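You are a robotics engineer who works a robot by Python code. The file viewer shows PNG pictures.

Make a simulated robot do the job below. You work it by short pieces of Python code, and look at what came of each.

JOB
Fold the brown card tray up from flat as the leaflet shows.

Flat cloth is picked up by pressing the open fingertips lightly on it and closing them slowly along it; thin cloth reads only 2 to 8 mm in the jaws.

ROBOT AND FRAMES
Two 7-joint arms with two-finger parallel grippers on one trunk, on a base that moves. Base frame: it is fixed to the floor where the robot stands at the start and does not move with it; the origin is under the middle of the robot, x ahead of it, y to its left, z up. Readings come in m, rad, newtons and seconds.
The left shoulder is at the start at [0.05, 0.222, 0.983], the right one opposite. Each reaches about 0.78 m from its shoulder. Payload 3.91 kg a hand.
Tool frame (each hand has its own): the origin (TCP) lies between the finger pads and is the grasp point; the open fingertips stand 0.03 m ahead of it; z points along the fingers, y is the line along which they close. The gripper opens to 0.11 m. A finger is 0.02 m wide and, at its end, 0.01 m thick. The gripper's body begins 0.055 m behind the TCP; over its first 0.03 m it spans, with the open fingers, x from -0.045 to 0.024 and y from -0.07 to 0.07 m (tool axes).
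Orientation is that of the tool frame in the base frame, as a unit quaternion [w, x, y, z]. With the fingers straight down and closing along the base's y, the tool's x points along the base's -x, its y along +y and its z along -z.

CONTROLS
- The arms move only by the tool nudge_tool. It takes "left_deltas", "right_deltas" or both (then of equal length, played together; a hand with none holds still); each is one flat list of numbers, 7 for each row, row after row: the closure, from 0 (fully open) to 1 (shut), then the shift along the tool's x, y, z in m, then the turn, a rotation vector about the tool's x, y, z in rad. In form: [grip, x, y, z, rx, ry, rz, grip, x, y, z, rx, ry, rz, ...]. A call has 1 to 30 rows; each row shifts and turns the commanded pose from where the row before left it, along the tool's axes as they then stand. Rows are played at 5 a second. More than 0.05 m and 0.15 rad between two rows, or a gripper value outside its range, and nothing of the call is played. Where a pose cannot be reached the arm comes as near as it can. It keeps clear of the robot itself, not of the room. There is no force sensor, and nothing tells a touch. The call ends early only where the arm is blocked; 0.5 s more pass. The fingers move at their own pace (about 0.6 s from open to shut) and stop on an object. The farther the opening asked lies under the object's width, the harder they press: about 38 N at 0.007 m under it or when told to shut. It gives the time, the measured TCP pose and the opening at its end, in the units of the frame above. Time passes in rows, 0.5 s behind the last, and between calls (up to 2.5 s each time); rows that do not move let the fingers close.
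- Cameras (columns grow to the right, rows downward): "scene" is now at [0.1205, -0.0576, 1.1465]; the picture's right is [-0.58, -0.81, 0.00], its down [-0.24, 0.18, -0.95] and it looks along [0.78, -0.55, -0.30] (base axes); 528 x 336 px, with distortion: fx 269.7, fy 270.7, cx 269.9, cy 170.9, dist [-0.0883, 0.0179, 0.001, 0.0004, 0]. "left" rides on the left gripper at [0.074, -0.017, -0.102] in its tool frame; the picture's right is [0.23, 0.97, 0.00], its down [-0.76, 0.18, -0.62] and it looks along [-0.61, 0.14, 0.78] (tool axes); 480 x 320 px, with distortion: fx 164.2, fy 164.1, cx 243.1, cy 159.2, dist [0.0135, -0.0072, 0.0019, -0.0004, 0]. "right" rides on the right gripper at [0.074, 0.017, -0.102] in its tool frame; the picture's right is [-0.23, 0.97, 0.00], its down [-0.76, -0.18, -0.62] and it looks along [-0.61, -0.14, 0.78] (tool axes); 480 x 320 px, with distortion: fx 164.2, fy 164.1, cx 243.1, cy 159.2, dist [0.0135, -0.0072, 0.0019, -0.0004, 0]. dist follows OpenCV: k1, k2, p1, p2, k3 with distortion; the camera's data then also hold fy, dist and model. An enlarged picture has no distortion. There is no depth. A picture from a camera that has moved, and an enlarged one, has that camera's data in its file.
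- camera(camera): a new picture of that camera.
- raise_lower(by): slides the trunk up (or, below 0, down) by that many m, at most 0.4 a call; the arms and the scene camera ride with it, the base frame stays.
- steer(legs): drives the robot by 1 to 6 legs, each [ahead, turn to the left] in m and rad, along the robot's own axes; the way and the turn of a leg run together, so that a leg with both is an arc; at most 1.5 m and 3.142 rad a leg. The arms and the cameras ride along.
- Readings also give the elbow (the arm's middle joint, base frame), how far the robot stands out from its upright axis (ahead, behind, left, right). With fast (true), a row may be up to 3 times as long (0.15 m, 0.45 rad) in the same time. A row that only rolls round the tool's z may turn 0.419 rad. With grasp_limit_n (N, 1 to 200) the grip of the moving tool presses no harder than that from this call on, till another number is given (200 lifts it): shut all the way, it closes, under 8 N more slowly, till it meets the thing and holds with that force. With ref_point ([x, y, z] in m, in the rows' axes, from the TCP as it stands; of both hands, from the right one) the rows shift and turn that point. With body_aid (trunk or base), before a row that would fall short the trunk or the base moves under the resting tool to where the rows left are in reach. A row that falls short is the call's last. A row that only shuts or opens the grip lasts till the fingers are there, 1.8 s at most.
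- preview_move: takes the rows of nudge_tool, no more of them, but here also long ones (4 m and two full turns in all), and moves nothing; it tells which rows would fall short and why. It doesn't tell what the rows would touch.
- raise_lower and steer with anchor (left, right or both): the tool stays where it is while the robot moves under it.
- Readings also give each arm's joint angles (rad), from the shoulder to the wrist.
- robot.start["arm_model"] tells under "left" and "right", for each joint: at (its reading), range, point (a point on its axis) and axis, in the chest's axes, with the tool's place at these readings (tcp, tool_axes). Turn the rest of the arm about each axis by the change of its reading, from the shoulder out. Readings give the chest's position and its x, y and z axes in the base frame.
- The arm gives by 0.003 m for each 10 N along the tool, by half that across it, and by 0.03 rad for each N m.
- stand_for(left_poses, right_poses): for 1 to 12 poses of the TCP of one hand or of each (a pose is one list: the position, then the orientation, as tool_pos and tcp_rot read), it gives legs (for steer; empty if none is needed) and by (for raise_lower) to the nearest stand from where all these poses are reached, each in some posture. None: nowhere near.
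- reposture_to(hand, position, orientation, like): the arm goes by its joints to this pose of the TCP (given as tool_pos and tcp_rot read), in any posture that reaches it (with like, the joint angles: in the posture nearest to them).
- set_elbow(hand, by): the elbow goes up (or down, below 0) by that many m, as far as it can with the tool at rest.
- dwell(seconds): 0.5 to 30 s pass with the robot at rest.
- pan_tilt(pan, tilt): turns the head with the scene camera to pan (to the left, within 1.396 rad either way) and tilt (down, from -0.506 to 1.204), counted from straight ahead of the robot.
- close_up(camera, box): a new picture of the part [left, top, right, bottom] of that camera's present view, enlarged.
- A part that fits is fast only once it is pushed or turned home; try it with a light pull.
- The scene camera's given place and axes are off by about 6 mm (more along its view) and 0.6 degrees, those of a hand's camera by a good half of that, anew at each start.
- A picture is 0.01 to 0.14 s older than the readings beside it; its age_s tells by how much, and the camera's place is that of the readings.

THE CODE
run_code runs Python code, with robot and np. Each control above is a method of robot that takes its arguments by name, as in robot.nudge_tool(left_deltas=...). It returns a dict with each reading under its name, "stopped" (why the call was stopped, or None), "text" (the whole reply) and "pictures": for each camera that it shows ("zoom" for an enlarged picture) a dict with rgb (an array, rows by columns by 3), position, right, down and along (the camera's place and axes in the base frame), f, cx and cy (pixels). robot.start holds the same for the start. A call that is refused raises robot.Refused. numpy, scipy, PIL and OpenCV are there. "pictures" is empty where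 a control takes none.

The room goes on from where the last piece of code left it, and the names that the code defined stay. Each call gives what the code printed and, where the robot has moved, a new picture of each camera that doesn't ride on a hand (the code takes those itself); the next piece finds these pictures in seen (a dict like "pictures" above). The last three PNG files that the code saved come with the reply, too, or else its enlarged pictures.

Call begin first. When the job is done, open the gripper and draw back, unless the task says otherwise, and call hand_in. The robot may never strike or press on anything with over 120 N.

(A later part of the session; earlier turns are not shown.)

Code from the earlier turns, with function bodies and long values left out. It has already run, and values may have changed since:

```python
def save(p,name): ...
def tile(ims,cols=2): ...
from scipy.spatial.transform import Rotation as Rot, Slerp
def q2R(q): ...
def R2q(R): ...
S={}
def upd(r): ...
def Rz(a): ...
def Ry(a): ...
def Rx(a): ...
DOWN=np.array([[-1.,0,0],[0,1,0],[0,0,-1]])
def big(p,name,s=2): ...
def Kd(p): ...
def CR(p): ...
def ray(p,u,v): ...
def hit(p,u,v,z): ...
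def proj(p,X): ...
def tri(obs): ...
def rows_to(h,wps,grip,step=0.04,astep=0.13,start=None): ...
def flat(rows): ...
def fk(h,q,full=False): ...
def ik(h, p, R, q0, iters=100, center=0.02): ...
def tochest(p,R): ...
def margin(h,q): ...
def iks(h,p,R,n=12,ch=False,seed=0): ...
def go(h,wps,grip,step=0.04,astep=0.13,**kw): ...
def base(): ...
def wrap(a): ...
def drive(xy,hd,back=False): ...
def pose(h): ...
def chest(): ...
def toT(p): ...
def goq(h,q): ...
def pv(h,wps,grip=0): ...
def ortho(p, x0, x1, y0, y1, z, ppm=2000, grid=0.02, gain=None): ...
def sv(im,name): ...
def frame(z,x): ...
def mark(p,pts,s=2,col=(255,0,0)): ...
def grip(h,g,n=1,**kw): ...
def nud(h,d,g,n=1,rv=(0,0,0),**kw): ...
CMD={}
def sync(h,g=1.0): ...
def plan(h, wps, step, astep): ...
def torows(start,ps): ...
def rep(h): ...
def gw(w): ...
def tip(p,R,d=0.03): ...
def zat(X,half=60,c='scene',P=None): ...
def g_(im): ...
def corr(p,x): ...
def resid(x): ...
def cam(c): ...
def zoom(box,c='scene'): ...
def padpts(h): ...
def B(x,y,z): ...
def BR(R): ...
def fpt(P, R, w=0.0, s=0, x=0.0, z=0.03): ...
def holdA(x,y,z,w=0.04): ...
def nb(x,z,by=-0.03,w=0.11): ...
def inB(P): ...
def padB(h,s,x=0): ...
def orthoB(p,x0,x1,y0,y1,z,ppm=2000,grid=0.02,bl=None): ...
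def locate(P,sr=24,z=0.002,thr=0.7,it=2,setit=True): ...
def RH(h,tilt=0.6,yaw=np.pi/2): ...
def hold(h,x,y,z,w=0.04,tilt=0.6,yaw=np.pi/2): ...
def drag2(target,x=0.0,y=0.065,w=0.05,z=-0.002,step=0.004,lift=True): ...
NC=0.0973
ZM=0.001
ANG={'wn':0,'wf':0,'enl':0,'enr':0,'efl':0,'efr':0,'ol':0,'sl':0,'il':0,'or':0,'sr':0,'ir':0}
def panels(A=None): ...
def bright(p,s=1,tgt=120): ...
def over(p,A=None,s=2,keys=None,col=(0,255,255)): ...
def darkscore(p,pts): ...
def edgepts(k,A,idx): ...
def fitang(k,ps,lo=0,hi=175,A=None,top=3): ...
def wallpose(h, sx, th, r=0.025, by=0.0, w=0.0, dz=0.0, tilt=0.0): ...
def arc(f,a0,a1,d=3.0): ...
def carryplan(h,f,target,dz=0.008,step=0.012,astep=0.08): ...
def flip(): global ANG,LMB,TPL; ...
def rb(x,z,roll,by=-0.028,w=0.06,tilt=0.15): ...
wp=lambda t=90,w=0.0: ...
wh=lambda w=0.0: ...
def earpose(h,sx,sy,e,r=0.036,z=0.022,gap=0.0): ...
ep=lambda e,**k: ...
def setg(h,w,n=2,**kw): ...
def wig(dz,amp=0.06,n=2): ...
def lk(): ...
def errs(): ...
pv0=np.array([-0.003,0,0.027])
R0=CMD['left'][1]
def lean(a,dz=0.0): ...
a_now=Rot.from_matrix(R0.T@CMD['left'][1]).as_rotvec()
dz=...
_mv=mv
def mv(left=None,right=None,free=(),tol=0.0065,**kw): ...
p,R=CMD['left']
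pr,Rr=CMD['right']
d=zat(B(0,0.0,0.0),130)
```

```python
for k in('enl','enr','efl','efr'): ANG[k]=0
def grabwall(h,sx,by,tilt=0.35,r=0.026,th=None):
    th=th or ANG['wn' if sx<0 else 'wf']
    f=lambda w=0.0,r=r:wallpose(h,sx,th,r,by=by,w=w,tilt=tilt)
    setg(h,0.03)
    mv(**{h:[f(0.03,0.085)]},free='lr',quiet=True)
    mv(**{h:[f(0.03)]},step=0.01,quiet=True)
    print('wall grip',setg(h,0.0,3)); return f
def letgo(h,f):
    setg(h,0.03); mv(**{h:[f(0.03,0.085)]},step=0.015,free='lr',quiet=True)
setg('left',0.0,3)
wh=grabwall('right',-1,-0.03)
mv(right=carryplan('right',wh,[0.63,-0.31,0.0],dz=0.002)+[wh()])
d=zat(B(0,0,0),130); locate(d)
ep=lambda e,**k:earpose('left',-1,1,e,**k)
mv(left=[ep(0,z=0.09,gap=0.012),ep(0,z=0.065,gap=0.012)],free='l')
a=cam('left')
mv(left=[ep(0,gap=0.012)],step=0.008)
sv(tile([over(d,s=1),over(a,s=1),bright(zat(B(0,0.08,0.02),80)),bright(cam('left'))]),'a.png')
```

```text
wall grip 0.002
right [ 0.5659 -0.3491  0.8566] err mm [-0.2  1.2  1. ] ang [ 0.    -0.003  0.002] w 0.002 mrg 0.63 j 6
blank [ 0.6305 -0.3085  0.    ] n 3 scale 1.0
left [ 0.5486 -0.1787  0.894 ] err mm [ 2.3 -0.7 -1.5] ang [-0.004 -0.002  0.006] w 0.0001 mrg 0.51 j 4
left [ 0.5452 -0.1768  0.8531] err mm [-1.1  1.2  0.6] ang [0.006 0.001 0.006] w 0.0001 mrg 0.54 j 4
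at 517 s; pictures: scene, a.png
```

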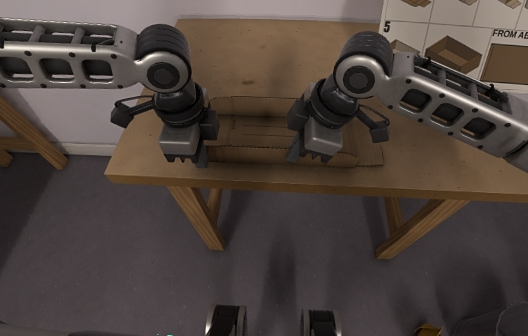

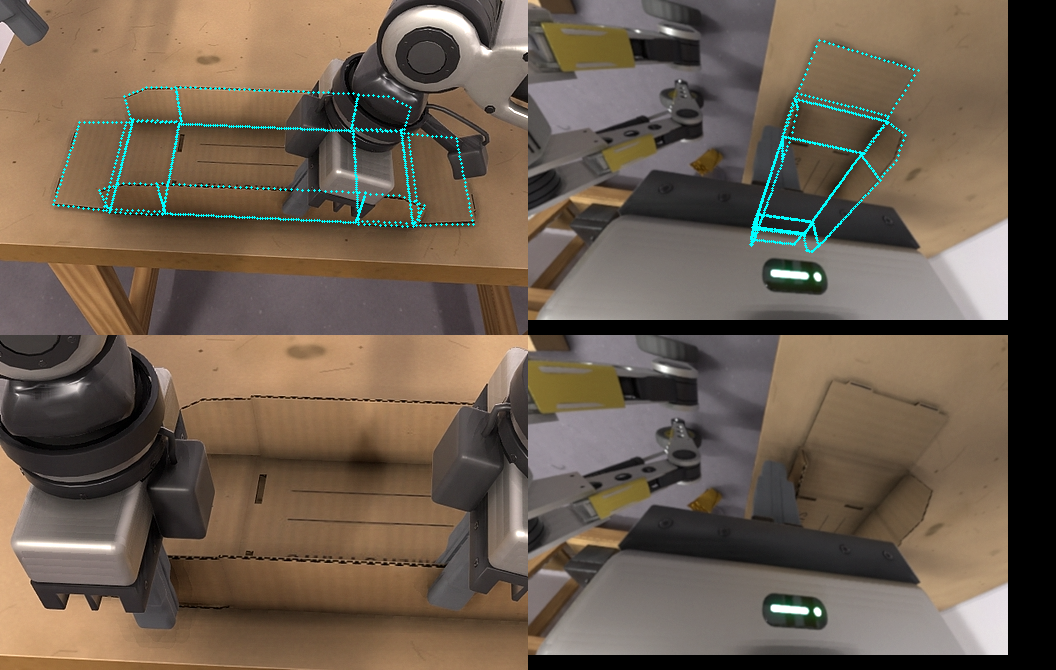

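```python
ep=lambda e,z=0.028,**k:earpose('left',-1,1,e,z=z,**k)
mv(left=[ep(0,gap=0.003)]+arc(ep,0,45,5))
mv(left=arc(ep,45,90,5)); a=cam('left')
mv(left=arc(ep,90,130,4)); b2=cam('left'); c=zat(B(0,0.08,0.02),80)
mv(left=arc(ep,130,55,6),quiet=True); e2=cam('left')
mv(left=[ep(55,z=0.09)],step=0.015,quiet=True,free='l')
mv(left=[hold('left',-0.02,0.2,0.1,0.0,0.3)],quiet=True,free='l')
d=zat(B(0,0.08,0.02),80); ANG['enl']=fitang('enl',[d],30,140); fitang('enl',[b2],90,160); fitang('enl',[e2],30,140)
sv(tile([bright(a),bright(b2),bright(c),over(d,s=1)]),'a.png')
```

```text
left [ 0.5814 -0.1775  0.8604] err mm [-2.7  0.2  1.9] ang [0.006 0.001 0.006] w 0.0001 mrg 0.68 j 6
left [ 0.6042 -0.2046  0.8603] err mm [-1.3 -1.8  1.8] ang [ 0.007 -0.001  0.006] w 0.0001 mrg 0.68 j 6
left [ 0.6062 -0.2264  0.8595] err mm [-0.7 -1.   1. ] ang [ 0.007 -0.001  0.003] w 0.0001 mrg 0.67 j 6
enl [(84, 0.163), (103, 0.015), (137, 0.011)]
enl [(155, 0.032), (125, 0.027), (145, 0.025)]
enl [(110, 0.051), (121, 0.019), (52, 0.009)]
at 529 s; pictures: scene, a.png
```

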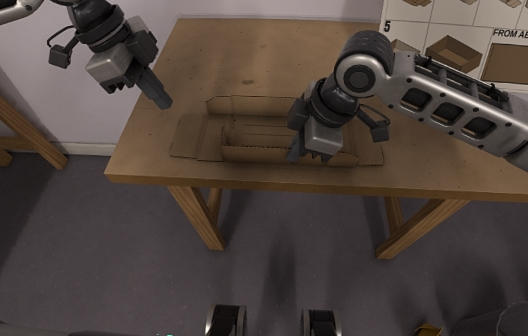

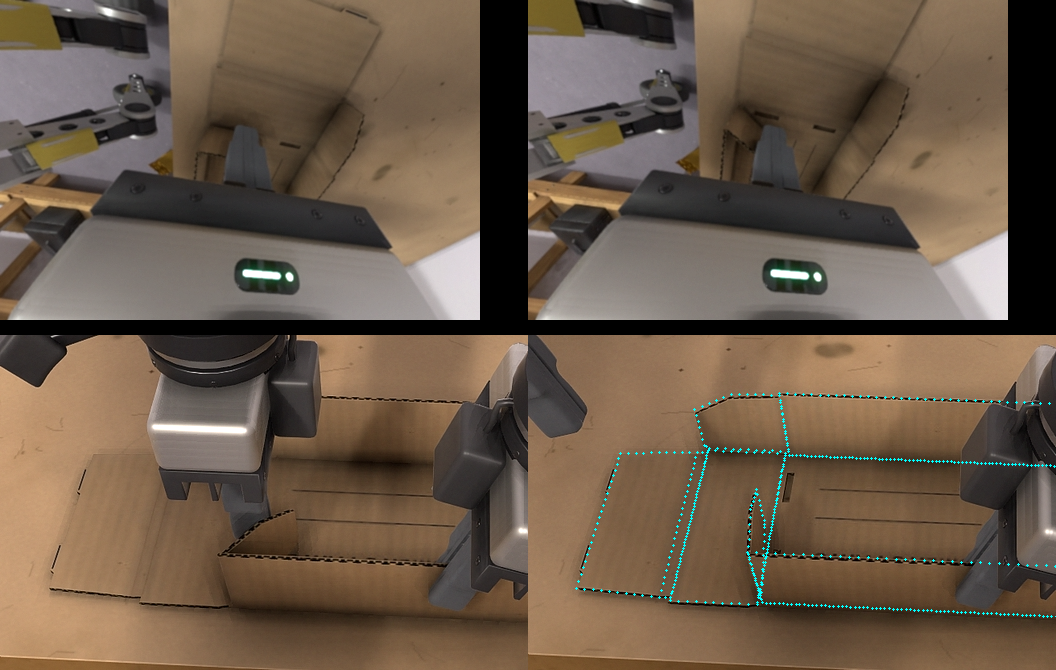

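```python
def foldear(h,sx,sy,e0,e1):
    ep=lambda e,z=0.028,**k:earpose(h,sx,sy,e,z=z,**k)
    assert S[h+'_gripper_width']<0.001
    mv(**{h:[ep(e0,z=0.10,gap=0.012),ep(e0,z=0.068,gap=0.012)]},free='lr',quiet=True)
    mv(**{h:[ep(e0,gap=0.012)]},step=0.008,quiet=True)
    if e0<40: mv(**{h:[ep(e0,gap=0.003)]+arc(ep,e0,45,5)},quiet=True); e0=45
    mv(**{h:[ep(e0)]+arc(ep,e0,e1,5)})
    c=zat(B(0,sy*0.08,0.02),80)
    mv(**{h:arc(ep,e1,60,7)},quiet=True)
    mv(**{h:[ep(60,z=0.09)]},step=0.015,quiet=True,free='lr')
    mv(**{h:[hold(h,-0.02,sy*0.22,0.11,0.0,0.3)]},quiet=True,free='lr')
    k='e'+('n' if sx<0 else 'f')+('l' if sy>0 else 'r')
    d=zat(B(0,sy*0.08,0.02),80); ANG[k]=fitang(k,[d],60,120)
    return [bright(c),over(d,s=1)]
ims=foldear('left',-1,1,78,137)
letgo('right',wh)
d=zat(B(0,0,0),130); locate(d); ANG['wf']=fitang('wf',[d],60,120)
wh=grabwall('right',1,-0.03)
ims+=foldear('left',1,1,0,137)
letgo('right',wh)
mv(right=[hold('right',-0.02,-0.22,0.11,0.03,0.3)],quiet=True,free='r'); setg('right',0,3)
d=zat(B(0,0,0),130); locate(d)
for k in('wn','wf','enl','efl'): ANG[k]=fitang(k,[d],60,120)
sv(tile(ims),'a.png'); sv(over(d),'b.png')
```

```text
left [ 0.6053 -0.2306  0.8581] err mm [-0.  -0.7 -0.4] ang [0.005 0.003 0.   ] w 0.0001 mrg 0.66 j 6
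enl [(93, 0.135), (103, 0.022), (119, 0.002)]
blank [ 0.6295 -0.3085  0.    ] n 3 scale 1.0
wf [(88, 0.174), (99, -0.001), (117, -0.002)]
wall grip 0.002
left [ 0.6555 -0.2294  0.8585] err mm [0.7 0.5 0. ] ang [-0.002  0.001  0.   ] w 0.0001 mrg 0.64 j 6
efl [(89, 0.161), (104, 0.096), (60, -0.007)]
blank [ 0.6277 -0.3085 -0.0012] n 8 scale 1.002
wn [(86, 0.216), (74, -0.006), (111, -0.007)]
wf [(88, 0.271), (107, 0.005), (60, -0.012)]
enl [(91, 0.127), (103, 0.054), (117, -0.001)]
efl [(89, 0.184), (105, 0.122), (60, -0.026)]
at 567 s; pictures: scene, a.png, b.png
```

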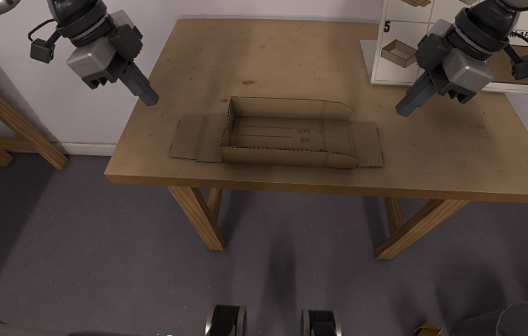

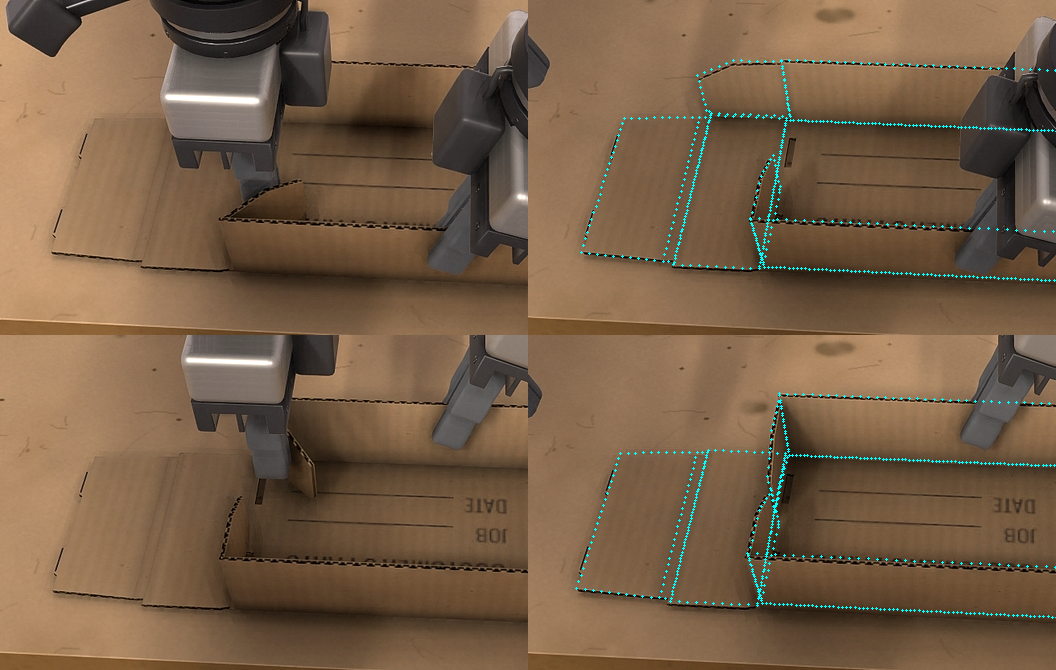

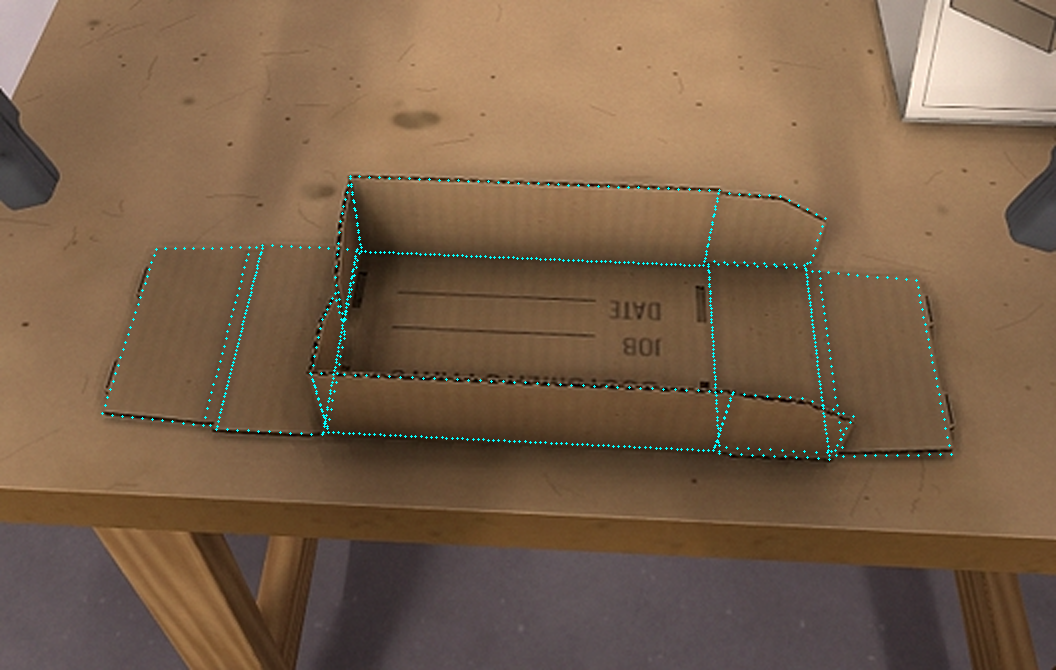

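```python
wh=grabwall('left',-1,0.03,th=88)
ims=foldear('right',-1,-1,0,137)
letgo('left',wh)
d=zat(B(0,0,0),130); locate(d)
wh=grabwall('left',1,0.03,th=88)
ims+=foldear('right',1,-1,0,137)
letgo('left',wh)
mv(left=[hold('left',-0.02,0.22,0.11,0.03,0.3)],quiet=True,free='l')
d=zat(B(0,0,0),130); locate(d)
for k in('wn','wf','enl','efl','enr','efr'): ANG[k]=fitang(k,[d],60,120)
sv(tile(ims),'a.png'); sv(over(d),'b.png')
```

```text
wall grip 0.0023
right [ 0.6028 -0.3872  0.8587] err mm [ 0.4 -0.2  0.2] ang [ 0.001 -0.006 -0.003] w 0.0002 mrg 0.37 j 6
enr [(90, 0.168), (101, 0.011), (119, 0.005)]
blank [ 0.6288 -0.3081  0.0033] n 5 scale 1.006
wall grip 0.002
right [ 0.6556 -0.3861  0.859 ] err mm [1.3 0.5 0.5] ang [-0.004  0.001 -0.   ] w 0.0002 mrg 0.38 j 6
efr [(88, 0.192), (100, 0.074), (67, 0.0)]
blank [ 0.6275 -0.3092  0.0079] n 7 scale 1.0
wn [(87, 0.215), (74, -0.004), (112, -0.008)]
wf [(87, 0.266), (107, 0.007), (60, -0.012)]
enl [(91, 0.123), (103, 0.05), (79, 0.018)]
efl [(89, 0.161), (103, 0.125), (60, -0.029)]
enr [(91, 0.141), (101, 0.048), (119, 0.005)]
efr [(89, 0.166), (99, 0.117), (119, 0.007)]
at 615 s; pictures: scene, a.png, b.png
```

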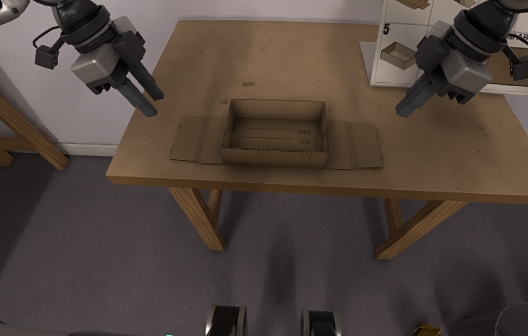

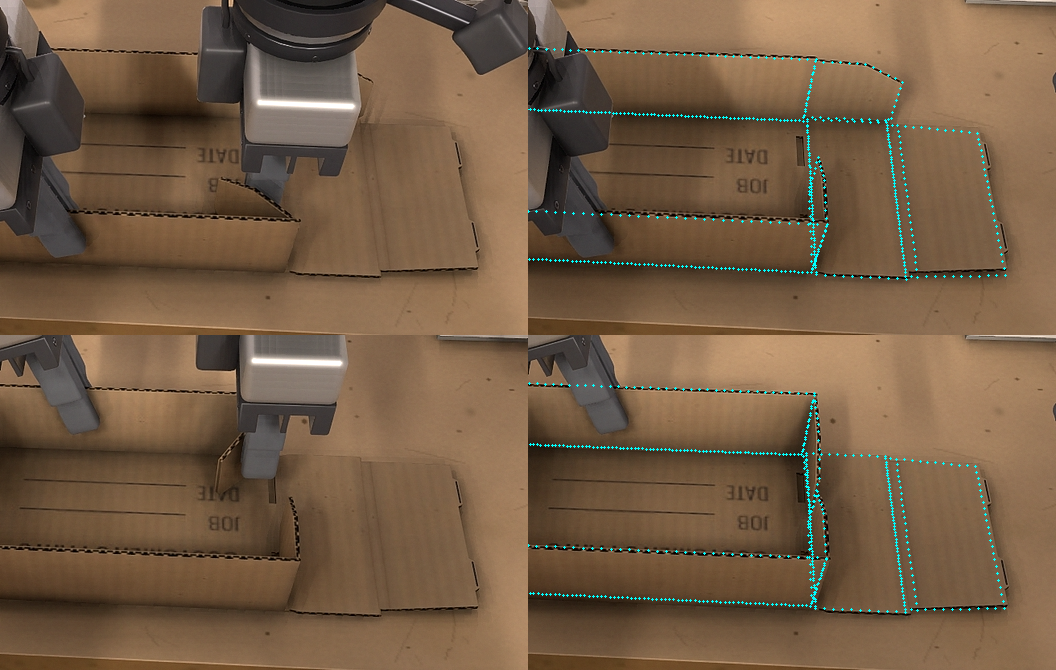

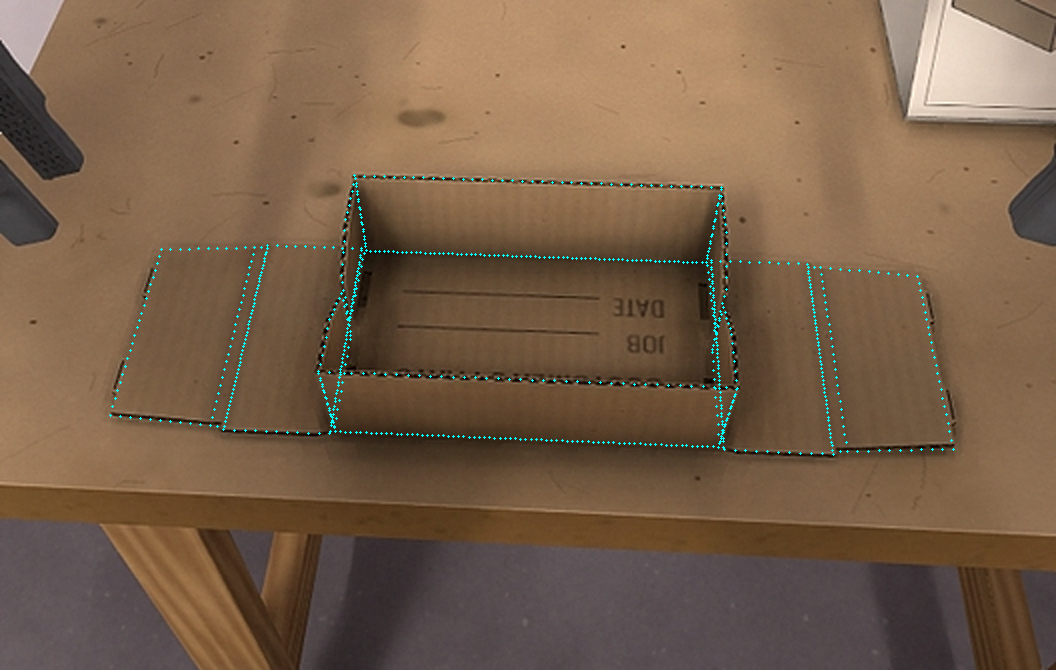

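```python
def endpose(h,s,z,lean,w,fing='outer',back=0.0,bx=0.0):
    # pad tip edge of the outer (or inner) finger at (s,z); hand leans outward by lean
    sy=1 if h=='left' else -1
    R=BR(Rx(-sy*lean)@DOWN)
    k=sy if fing=='outer' else -sy
    P=B(bx,sy*(NC+s),z)
    return (P-R@np.array([0,k*(w/2+back),0.03]),R,gw(w))
print(endpose('left',0.1,0.02,0.9,0.04)[1][:,2],endpose('right',0.1,0.02,0.9,0.04)[1][:,2])
def up(f,dz):
    p,R,g=f(); return (p+[0,0,dz],R,g)
setg('left',0.04)
wh=grabwall('right',-1,-0.03,th=89)
mv(right=[up(wh,0.032)],step=0.008)
mv(left=[endpose('left',0.16,0.10,0.9,0.04),endpose('left',0.145,0.03,0.9,0.04)],free='l')
mv(left=[endpose('left',0.135,0.014,0.9,0.04)],step=0.008)
P=cam('left'); d=zat(B(0,0.1,0.02),110)
sv(tile([bright(P),bright(d)]),'a.png')
```

```text
[ 0.00620363 -0.78330234 -0.62160997] [-0.00620363  0.78330234 -0.62160997]
wall grip 0.0022
right [ 0.5645 -0.349   0.8882] err mm [-1.4  1.   0.5] ang [-0.002 -0.     0.002] w 0.0022 mrg 0.59 j 6
left [ 0.6289 -0.0539  0.8639] err mm [ 3.4  1.9 -0.9] ang [0.    0.002 0.002] w 0.0398 mrg 0.46 j 5
left [ 0.6246 -0.0646  0.8495] err mm [-1.   1.2  0.7] ang [0.    0.001 0.   ] w 0.0398 mrg 0.46 j 5
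at 628 s; pictures: scene, a.png
```

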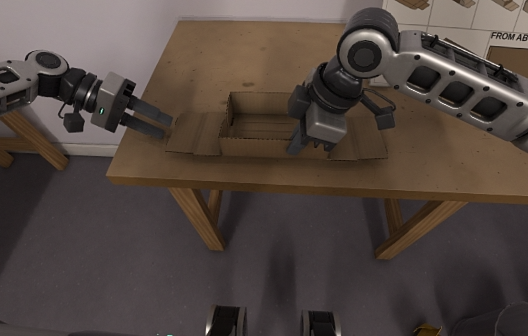

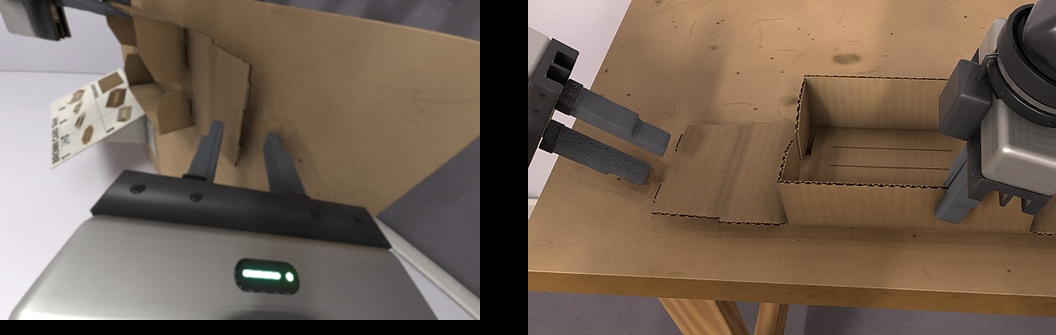

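```python
for a,b_ in(((250,65),(125,211)),((239,165),(156,125))):
    X,e=tri([(P,*a),(d,*b_)]); print(inB(X).round(4),np.round(e,4))
print(padB('left',1))
sv(bright(zat(B(0,0.2,0.02),70,'left'),2),'a.png')
```

```text
[-0.0563  0.2086  0.0314] [0.0005 0.0005]
[0.0514 0.2127 0.0171] [0.0024 0.0024]
[-0.00106944  0.2334304   0.01475892]
at 628 s; pictures: a.png
```

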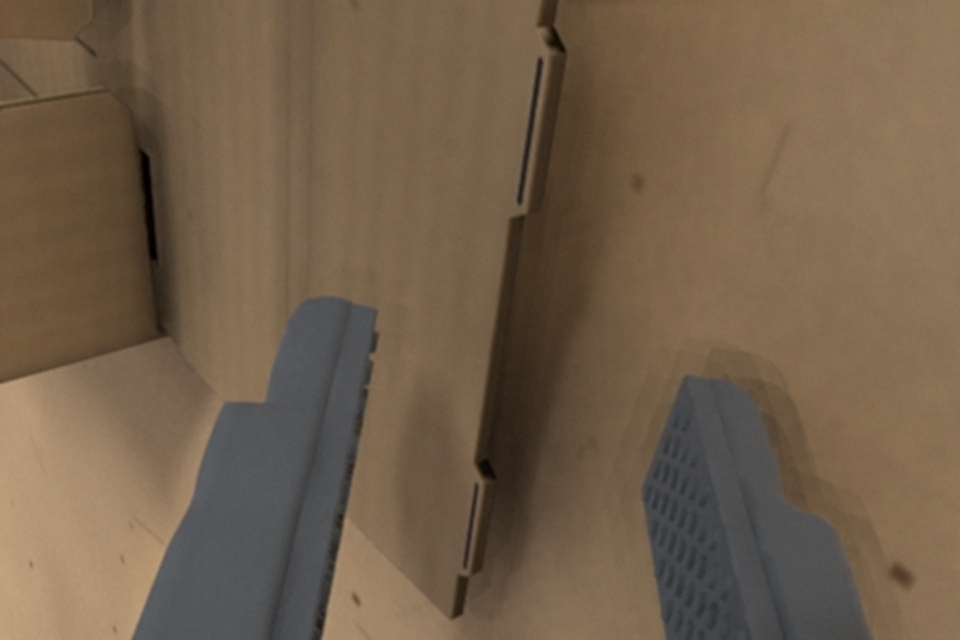

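```python
mv(right=[up(wh,0.037)],step=0.005,quiet=True)
mv(left=[endpose('left',0.100,0.014,0.9,0.04)],step=0.005,quiet=True)
a=cam('left')
mv(right=[wh()],step=0.005)
b2=cam('left')
mv(left=[endpose('left',0.092,0.028,0.9,0.04),endpose('left',0.078,0.042,0.9,0.04),endpose('left',0.063,0.048,0.9,0.04)],step=0.005)
sv(tile([bright(a),bright(b2),bright(cam('left')),bright(zat(B(0,0.1,0.02),110))]),'a.png')
```

```text
right [ 0.5652 -0.3485  0.8558] err mm [-0.7  1.4  0.1] ang [0.002 0.002 0.001] w 0.0022 mrg 0.65 j 6
left [ 0.6267 -0.1376  0.8837] err mm [0.5 0.2 0.9] ang [0.005 0.005 0.003] w 0.0402 mrg 0.57 j 5
at 635 s; pictures: scene, a.png
```

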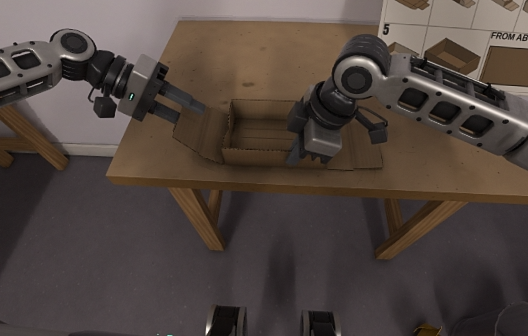

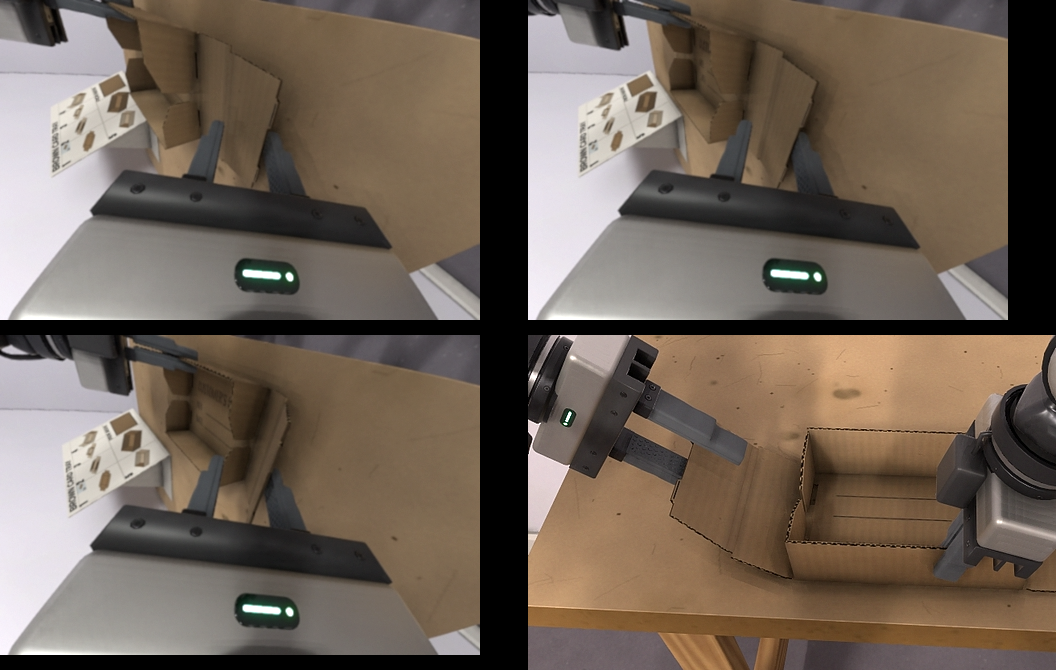

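```python
def raisepose(h,th,r=0.068,w=0.04,off=0.0015):
    t=np.radians(th); return endpose(h,r*np.cos(t)+off*np.sin(t),ZM+r*np.sin(t)-off*np.cos(t),np.pi/2-t,w)
mv(left=[raisepose('left',42,0.076),raisepose('left',48,0.071)]+arc(lambda t:raisepose('left',t),48,80,3),step=0.006)
a=cam('left')
mv(left=arc(lambda t:raisepose('left',t),80,93,2)); rep('right')
b2=cam('left'); c=zat(B(0,0.1,0.04),90)
mv(left=arc(lambda t:raisepose('left',t),93,45,4),quiet=True)
e2=cam('left')
p,R=CMD['left']; mv(left=[(p-0.06*R[:,2],R),(p-0.06*R[:,2]+[0,0.02,0.05],R)],step=0.015,free='l')
d=zat(B(0,0.1,0.04),110); ANG['ol']=fitang('ol',[d,e2],30,90)
sv(tile([bright(b2),bright(c),over(e2,s=1),over(d,s=1)]),'a.png')
```

```text
left [ 0.626  -0.2122  0.9014] err mm [-0.8  0.9  0.2] ang [0.006 0.002 0.001] w 0.0402 mrg 0.74 j 3
left [ 0.6274 -0.2339  0.8974] err mm [ 0.5  1.6 -1. ] ang [ 0.004 -0.003  0.002] w 0.0403 mrg 0.66 j 6
right [ 0.5649 -0.3495  0.856 ] err mm [-1.   0.4  0.3] ang [-0.002  0.    -0.001] w 0.0022 mrg 0.66 j 6
left [ 0.6266 -0.0935  0.9777] err mm [ 0.6 -0.3  1.4] ang [ 0.003  0.002 -0.002] w 0.0398 mrg 0.63 j 5
ol [(61, 0.051), (51, 0.051), (89, 0.045)]
at 645 s; pictures: scene, a.png
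```

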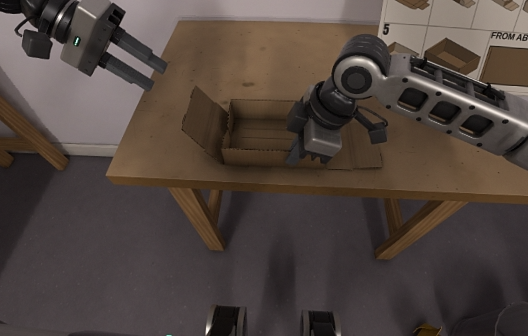

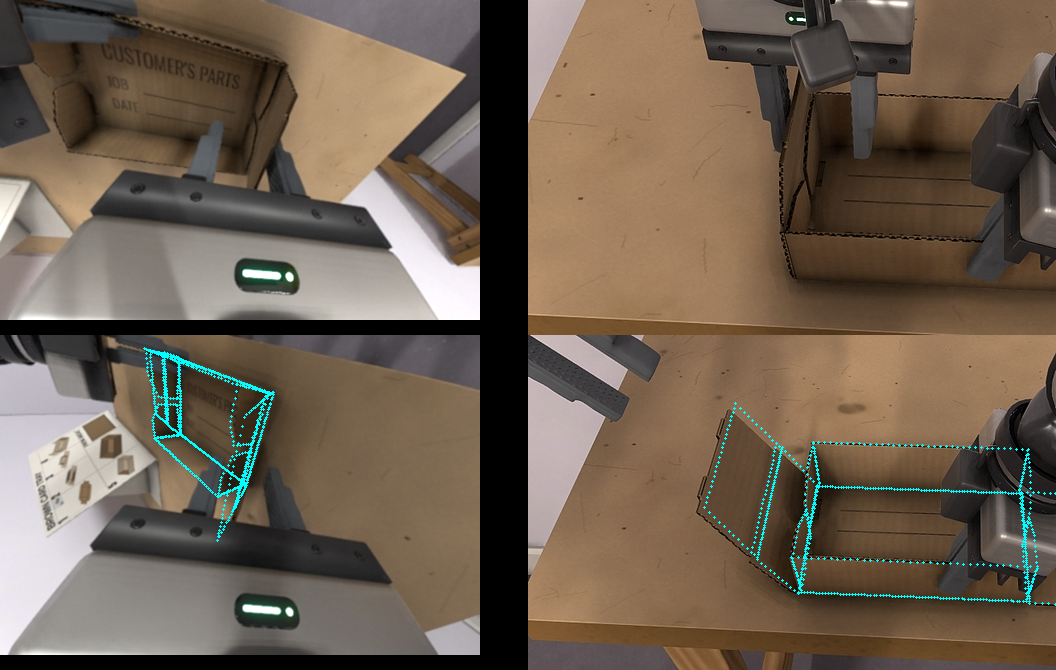

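```python
ANG['ol']=56
letgo('right',wh)
setg('right',0.04)
mv(right=[(B(-0.03,-0.12,0.17),RH('right',0.3)),endpose('right',0.16,0.12,0.9,0.04)],free='r',quiet=True)
d=zat(B(0,0,0),130); locate(d)
mv(left=[(B(-0.03,0.12,0.20),RH('left',0.2))],free='l',quiet=True)
wh=grabwall('left',-1,0.04,tilt=0.2,r=0.028,th=89)
mv(left=[up(wh,0.039)],step=0.008)
mv(right=[endpose('right',0.145,0.03,0.9,0.04)],free='r')
mv(right=[endpose('right',0.135,0.014,0.9,0.04)],step=0.008)
P=cam('right'); d=zat(B(0,-0.1,0.02),110)
sv(tile([bright(P),bright(d),bright(zat(B(0,-0.2,0.02),70,'right'))]),'a.png')
```

```text
blank [ 0.6272 -0.3082  0.0099] n 6 scale 1.0
wall grip 0.0017
left [ 0.5649 -0.2626  0.8977] err mm [ 0.2  0.2 -0.2] ang [ 0.004 -0.001  0.001] w 0.0017 mrg 0.62 j 4
right [ 0.6263 -0.5616  0.8655] err mm [-3.4 -0.   0.7] ang [ 0.004 -0.003  0.002] w 0.0399 mrg 0.74 j 6
right [ 0.6304 -0.5506  0.8479] err mm [ 0.8  0.9 -0.9] ang [ 0.001 -0.001  0.003] w 0.0399 mrg 0.77 j 6
at 664 s; pictures: scene, a.png
```

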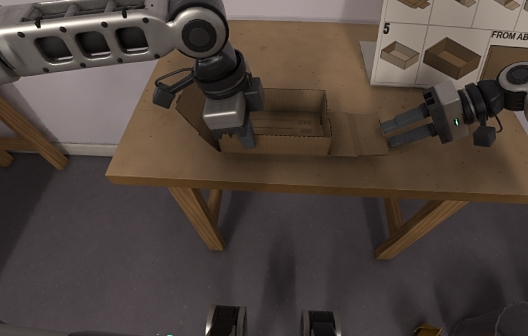

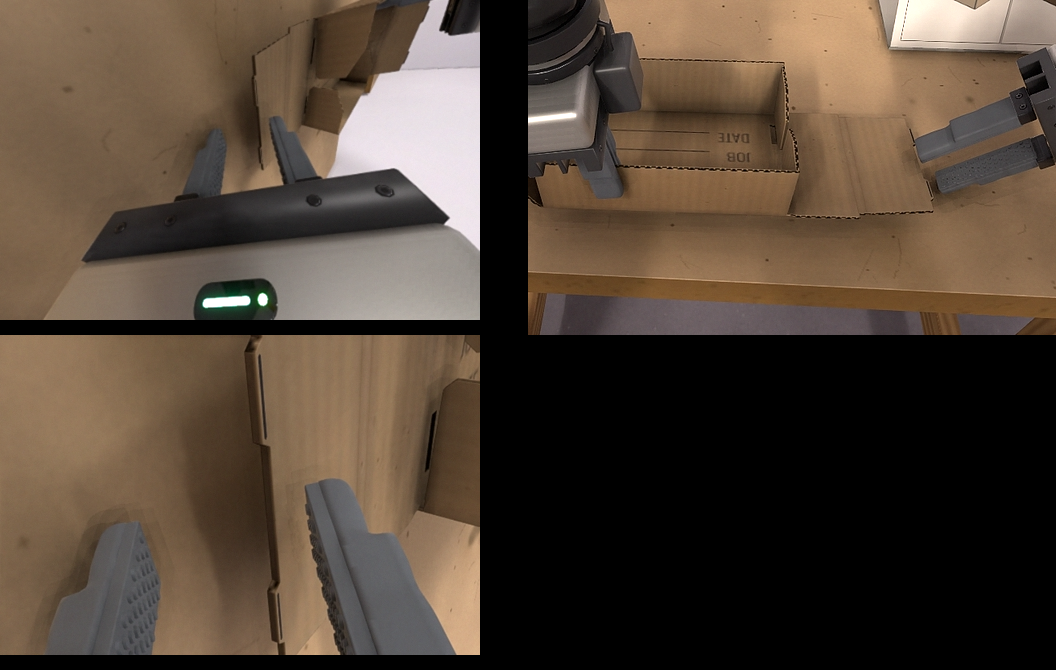

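```python
X,e=tri([(P,254,56),(d,932-528,210)]); print(inB(X).round(4),np.round(e,4))
X,e=tri([(P,263,168),(d,905-528,116)]); print(inB(X).round(4),np.round(e,4))
mv(left=[up(wh,0.035)],step=0.005,quiet=True)
mv(right=[endpose('right',0.100,0.014,0.9,0.04)],step=0.005,quiet=True)
mv(left=[wh()],step=0.005)
b1=cam('right')
mv(right=[endpose('right',0.092,0.028,0.9,0.04),endpose('right',0.078,0.042,0.9,0.04),endpose('right',0.063,0.048,0.9,0.04)],step=0.005)
a=cam('right')
mv(right=[raisepose('right',42,0.076),raisepose('right',48,0.071)]+arc(lambda t:raisepose('right',t),48,80,3),step=0.006)
mv(right=arc(lambda t:raisepose('right',t),80,93,2)); rep('left')
b2=cam('right'); c=zat(B(0,-0.1,0.04),90)
mv(right=arc(lambda t:raisepose('right',t),93,45,4),quiet=True)
e2=cam('right')
p,R=CMD['right']; mv(right=[(p-0.06*R[:,2],R)],step=0.015,free='r')
d=zat(B(0,-0.1,0.04),110); ANG['or']=56
sv(tile([bright(b1),bright(a),bright(b2),bright(c),over(e2,s=1),over(d,s=1)]),'a.png')
```

```text
[-0.0538 -0.2077  0.0421] [0.0003 0.0003]
[ 0.0552 -0.2076  0.0313] [0.0022 0.0022]
left [ 0.5646 -0.2622  0.8606] err mm [-0.2  0.7  1.7] ang [ 0.    -0.004  0.009] w 0.0017 mrg 0.65 j 4
right [ 0.6291 -0.4787  0.8817] err mm [ 0.2  0.8 -1.1] ang [-0.003 -0.003  0.002] w 0.0402 mrg 0.87 j 6
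right [ 0.6285 -0.4046  0.901 ] err mm [ 0.4 -0.3 -0.2] ang [-0.004  0.003 -0.002] w 0.0401 mrg 0.5 j 6
right [ 0.6289 -0.381   0.8963] err mm [ 1.   0.9 -2.1] ang [-0.002 -0.001 -0.002] w 0.0404 mrg 0.34 j 6
left [ 0.5651 -0.2613  0.8598] err mm [0.4 1.5 0.9] ang [ 0.007 -0.003  0.004] w 0.0017 mrg 0.65 j 4
right [ 0.6298 -0.504   0.9262] err mm [ 0.7  0.1 -0.1] ang [ 0.002 -0.004  0.002] w 0.0403 mrg 0.75 j 6
at 681 s; pictures: scene, a.png
```

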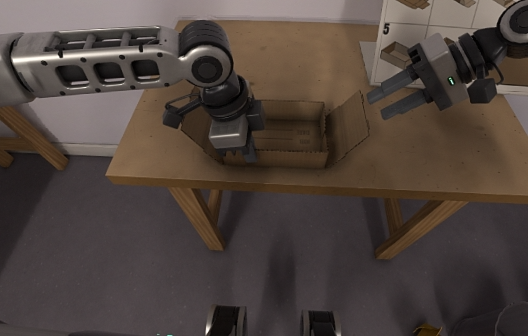

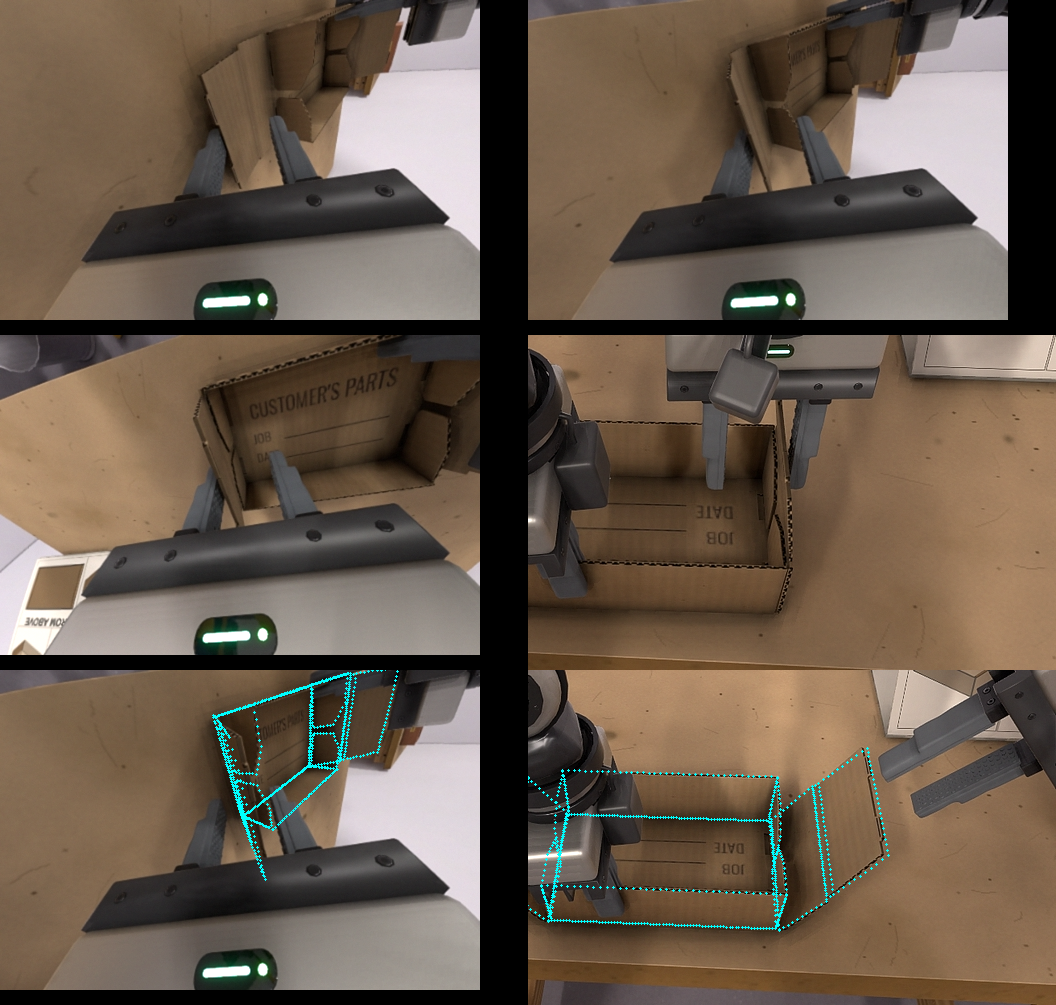

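```python
def rp(h,s,z,lean,w=0.05): return endpose(h,s,z,lean,w,'inner',0.01)
setg('right',0.05)
mv(right=[rp('right',0.115,0.105,0.9),rp('right',0.105,0.075,0.9),rp('right',0.072,0.062,0.9)],step=0.01,free='r')
a=zat(B(0,-0.13,0.05),90)
mv(right=[rp('right',*x) for x in[(0.054,0.074,0.9),(0.040,0.083,0.7),(0.024,0.089,0.5),(0.008,0.092,0.35),(-0.008,0.092,0.25),(-0.020,0.089,0.25)]],step=0.005,astep=0.06)
b1=cam('right'); c1=zat(B(0,-0.1,0.05),70)
mv(right=[rp('right',*x) for x in[(-0.030,0.082,0.25),(-0.038,0.073,0.25),(-0.042,0.066,0.25)]],step=0.004)
b2=cam('right'); c2=zat(B(0,-0.1,0.05),70)
sv(tile([bright(a),bright(cam('left')),bright(b1),bright(c1),bright(b2),bright(c2)]),'a.png')
```

```text
right [ 0.6302 -0.5239  0.8535] err mm [ 0.9 -1.2 -0.2] ang [-0.008  0.004 -0.001] w 0.0504 mrg 0.82 j 5
right [ 0.6285 -0.4275  0.9096] err mm [ 0.2 -0.7 -0.3] ang [-0.    -0.002 -0.004] w 0.0497 mrg 0.53 j 6
right [ 0.6295 -0.4055  0.8878] err mm [ 1.3 -0.6  0.9] ang [ 0.004 -0.002 -0.004] w 0.0498 mrg 0.57 j 6
at 694 s; pictures: scene, a.png
```

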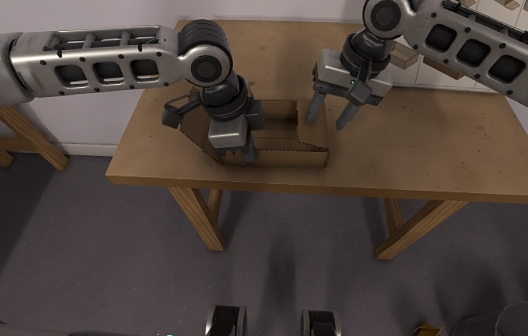

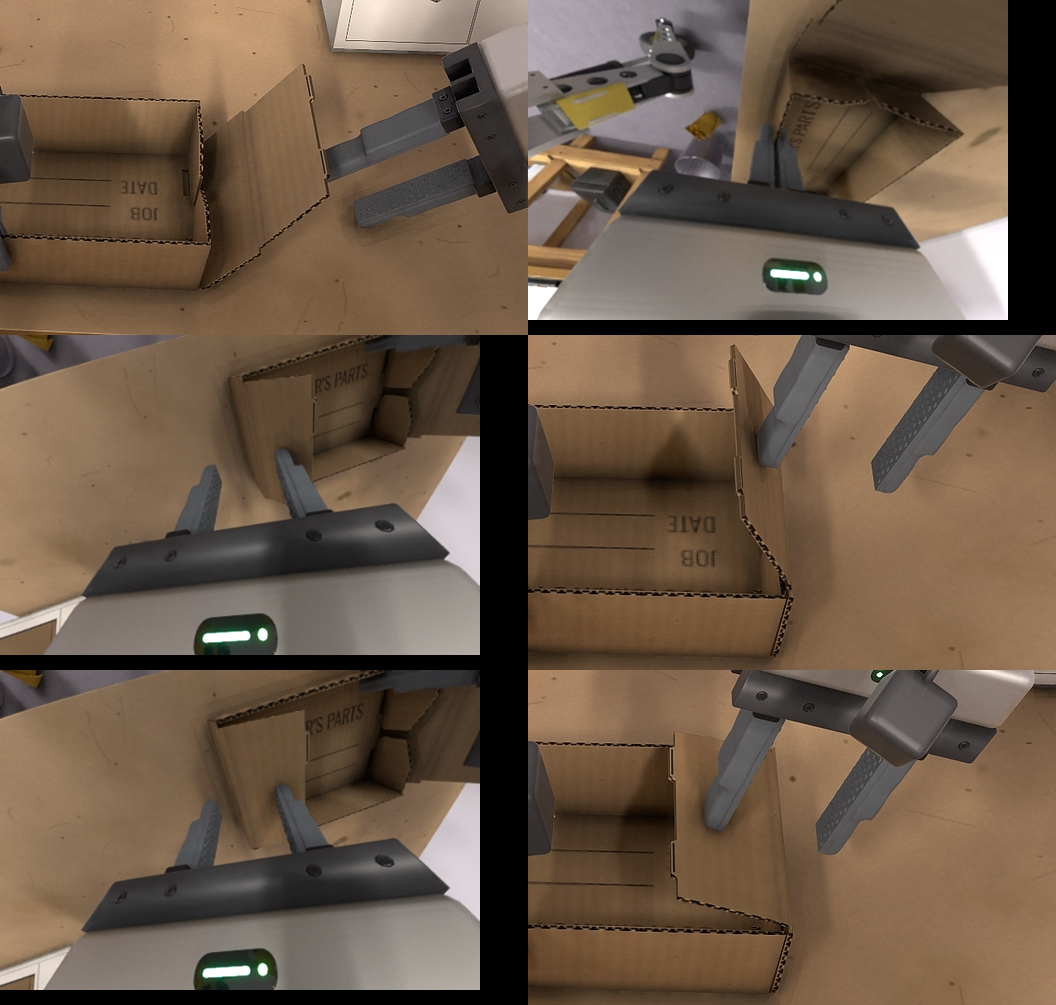

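```python
def ip(h,s,z,lean,w): return endpose(h,s,z,lean,w,'inner')
def gstep(h,wp,**k):
    # move and change the opening together, in few rows so that each opening step is over 3 mm
    mv(**{h:[wp]},step=0.05,astep=0.14,**k)
mv(right=[ip('right',-0.034,0.057,0.25,0.05)],step=0.003,quiet=True)
gstep('right',ip('right',-0.0345,0.055,0.23,0.045),quiet=True)
gstep('right',ip('right',-0.035,0.052,0.2,0.040))
b1=cam('right'); c1=zat(B(0,-0.1,0.05),70)
mv(right=[ip('right',-0.036,0.045,0.12,0.040)],step=0.003,astep=0.03,quiet=True)
gstep('right',ip('right',-0.033,0.040,0.08,0.036),quiet=True)
mv(right=[ip('right',-0.033,0.035,0.03,0.036)],step=0.003,astep=0.03,quiet=True)
gstep('right',ip('right',-0.0275,0.030,0.02,0.030))
b2=cam('right'); c2=zat(B(0,-0.1,0.04),60); rep('left')
sv(tile([bright(b1),bright(c1),bright(b2),bright(c2)]),'a.png')
```

```text
right [ 0.6294 -0.3961  0.8792] err mm [ 1.4 -0.1  1.3] ang [ 0.001 -0.001 -0.003] w 0.0403 mrg 0.55 j 6
right [ 0.6295 -0.3925  0.8631] err mm [1.5 1.1 2.9] ang [ 0.006 -0.004  0.002] w 0.031 mrg 0.45 j 6
left [ 0.5641 -0.2626  0.8597] err mm [-0.6  0.2  0.8] ang [ 0.004 -0.004 -0.001] w 0.0017 mrg 0.65 j 4
at 699 s; pictures: scene, a.png
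```

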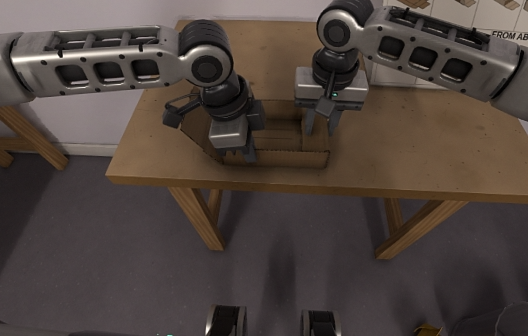

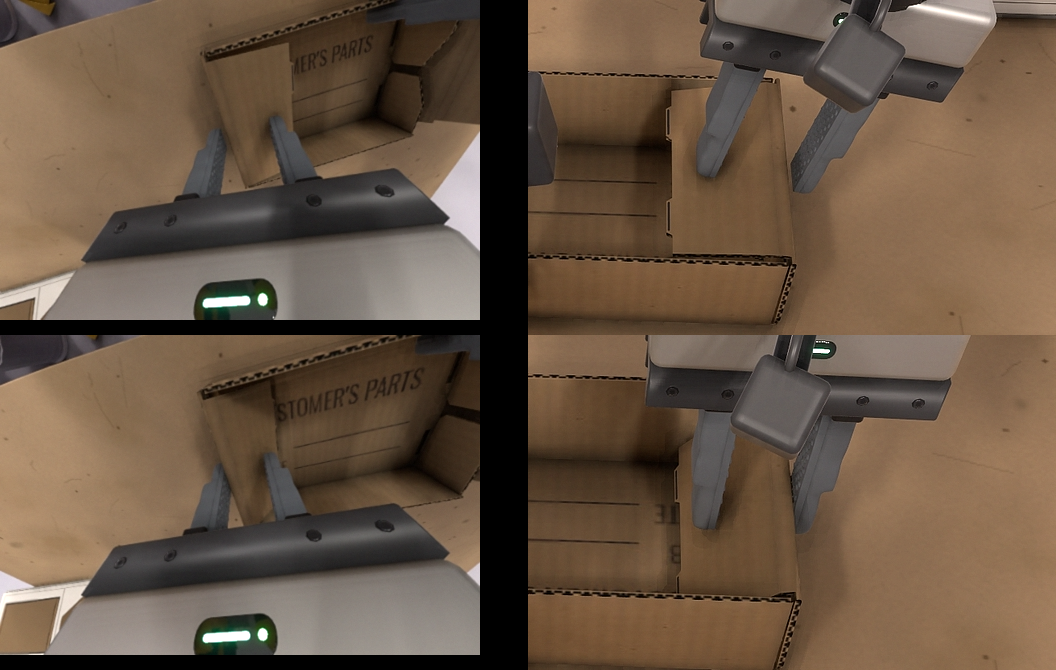

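```python
gstep('right',ip('right',-0.0225,0.027,0.0,0.025))
gstep('right',ip('right',-0.0175,0.024,0.0,0.020))
b1=zat(B(-0.03,-0.085,0.02),70,'right'); c1=zat(B(0,-0.09,0.025),50)
gstep('right',ip('right',-0.0135,0.022,0.0,0.016))
b2=zat(B(-0.03,-0.085,0.02),70,'right'); c2=zat(B(0,-0.09,0.025),50); rep('left')
sv(tile([bright(b1),bright(c1),bright(b2),bright(c2)]),'a.png')
```

```text
right [ 0.6286 -0.3947  0.8583] err mm [0.6 0.8 0.8] ang [ 0.002 -0.004  0.002] w 0.0284 mrg 0.44 j 6
right [ 0.6288 -0.3971  0.8576] err mm [0.7 0.8 3.1] ang [ 0.003 -0.006 -0.   ] w 0.0204 mrg 0.45 j 6
right [ 0.6288 -0.399   0.8578] err mm [0.7 1.  5.3] ang [ 0.014 -0.001  0.002] w 0.0186 mrg 0.45 j 6
left [ 0.5638 -0.2628  0.8596] err mm [-0.9  0.   0.7] ang [ 0.006 -0.005 -0.001] w 0.0017 mrg 0.65 j 4
at 701 s; pictures: scene, a.png
```

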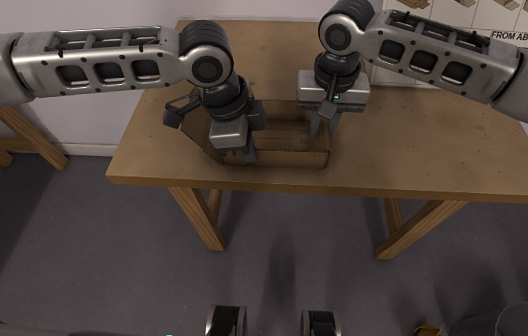

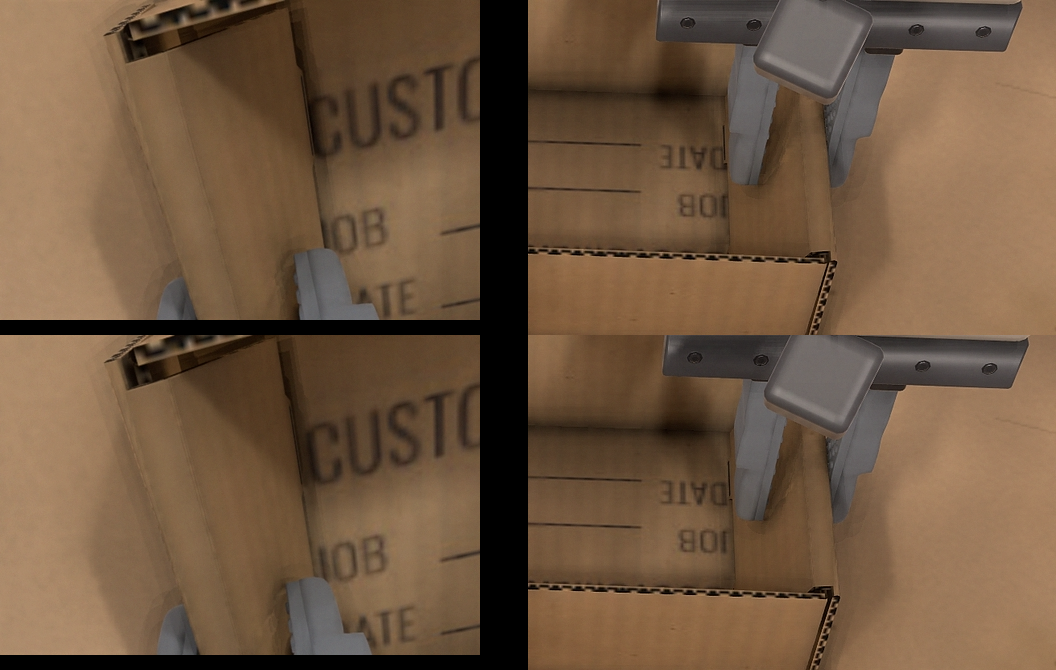

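```python
mv(right=[ip('right',-0.0135,0.028,0.0,0.016)],step=0.002)
ims=[]
def lk2(h):
    sy=1 if h=='left' else -1
    return [bright(zat(B(-0.035,sy*0.085,0.015),60,h)),bright(zat(B(0,sy*0.09,0.025),50))]
ims+=lk2('right')
gstep('right',ip('right',-0.0100,0.028,0.0,0.012))
setg('right',0.012,2); rep('right')
ims+=lk2('right')
sv(tile(ims),'a.png')
```

```text
right [ 0.6295 -0.4002  0.8576] err mm [ 1.4 -0.2 -0.9] ang [ 0.014  0.003 -0.004] w 0.0186 mrg 0.46 j 6
right [ 0.6283 -0.4016  0.8596] err mm [ 0.3 -0.1  1.1] ang [ 0.022 -0.002 -0.002] w 0.0168 mrg 0.46 j 6
right [ 0.6283 -0.4016  0.8595] err mm [ 0.3 -0.1  1. ] ang [ 0.022 -0.002 -0.002] w 0.0168 mrg 0.46 j 6
at 704 s; pictures: scene, a.png
```

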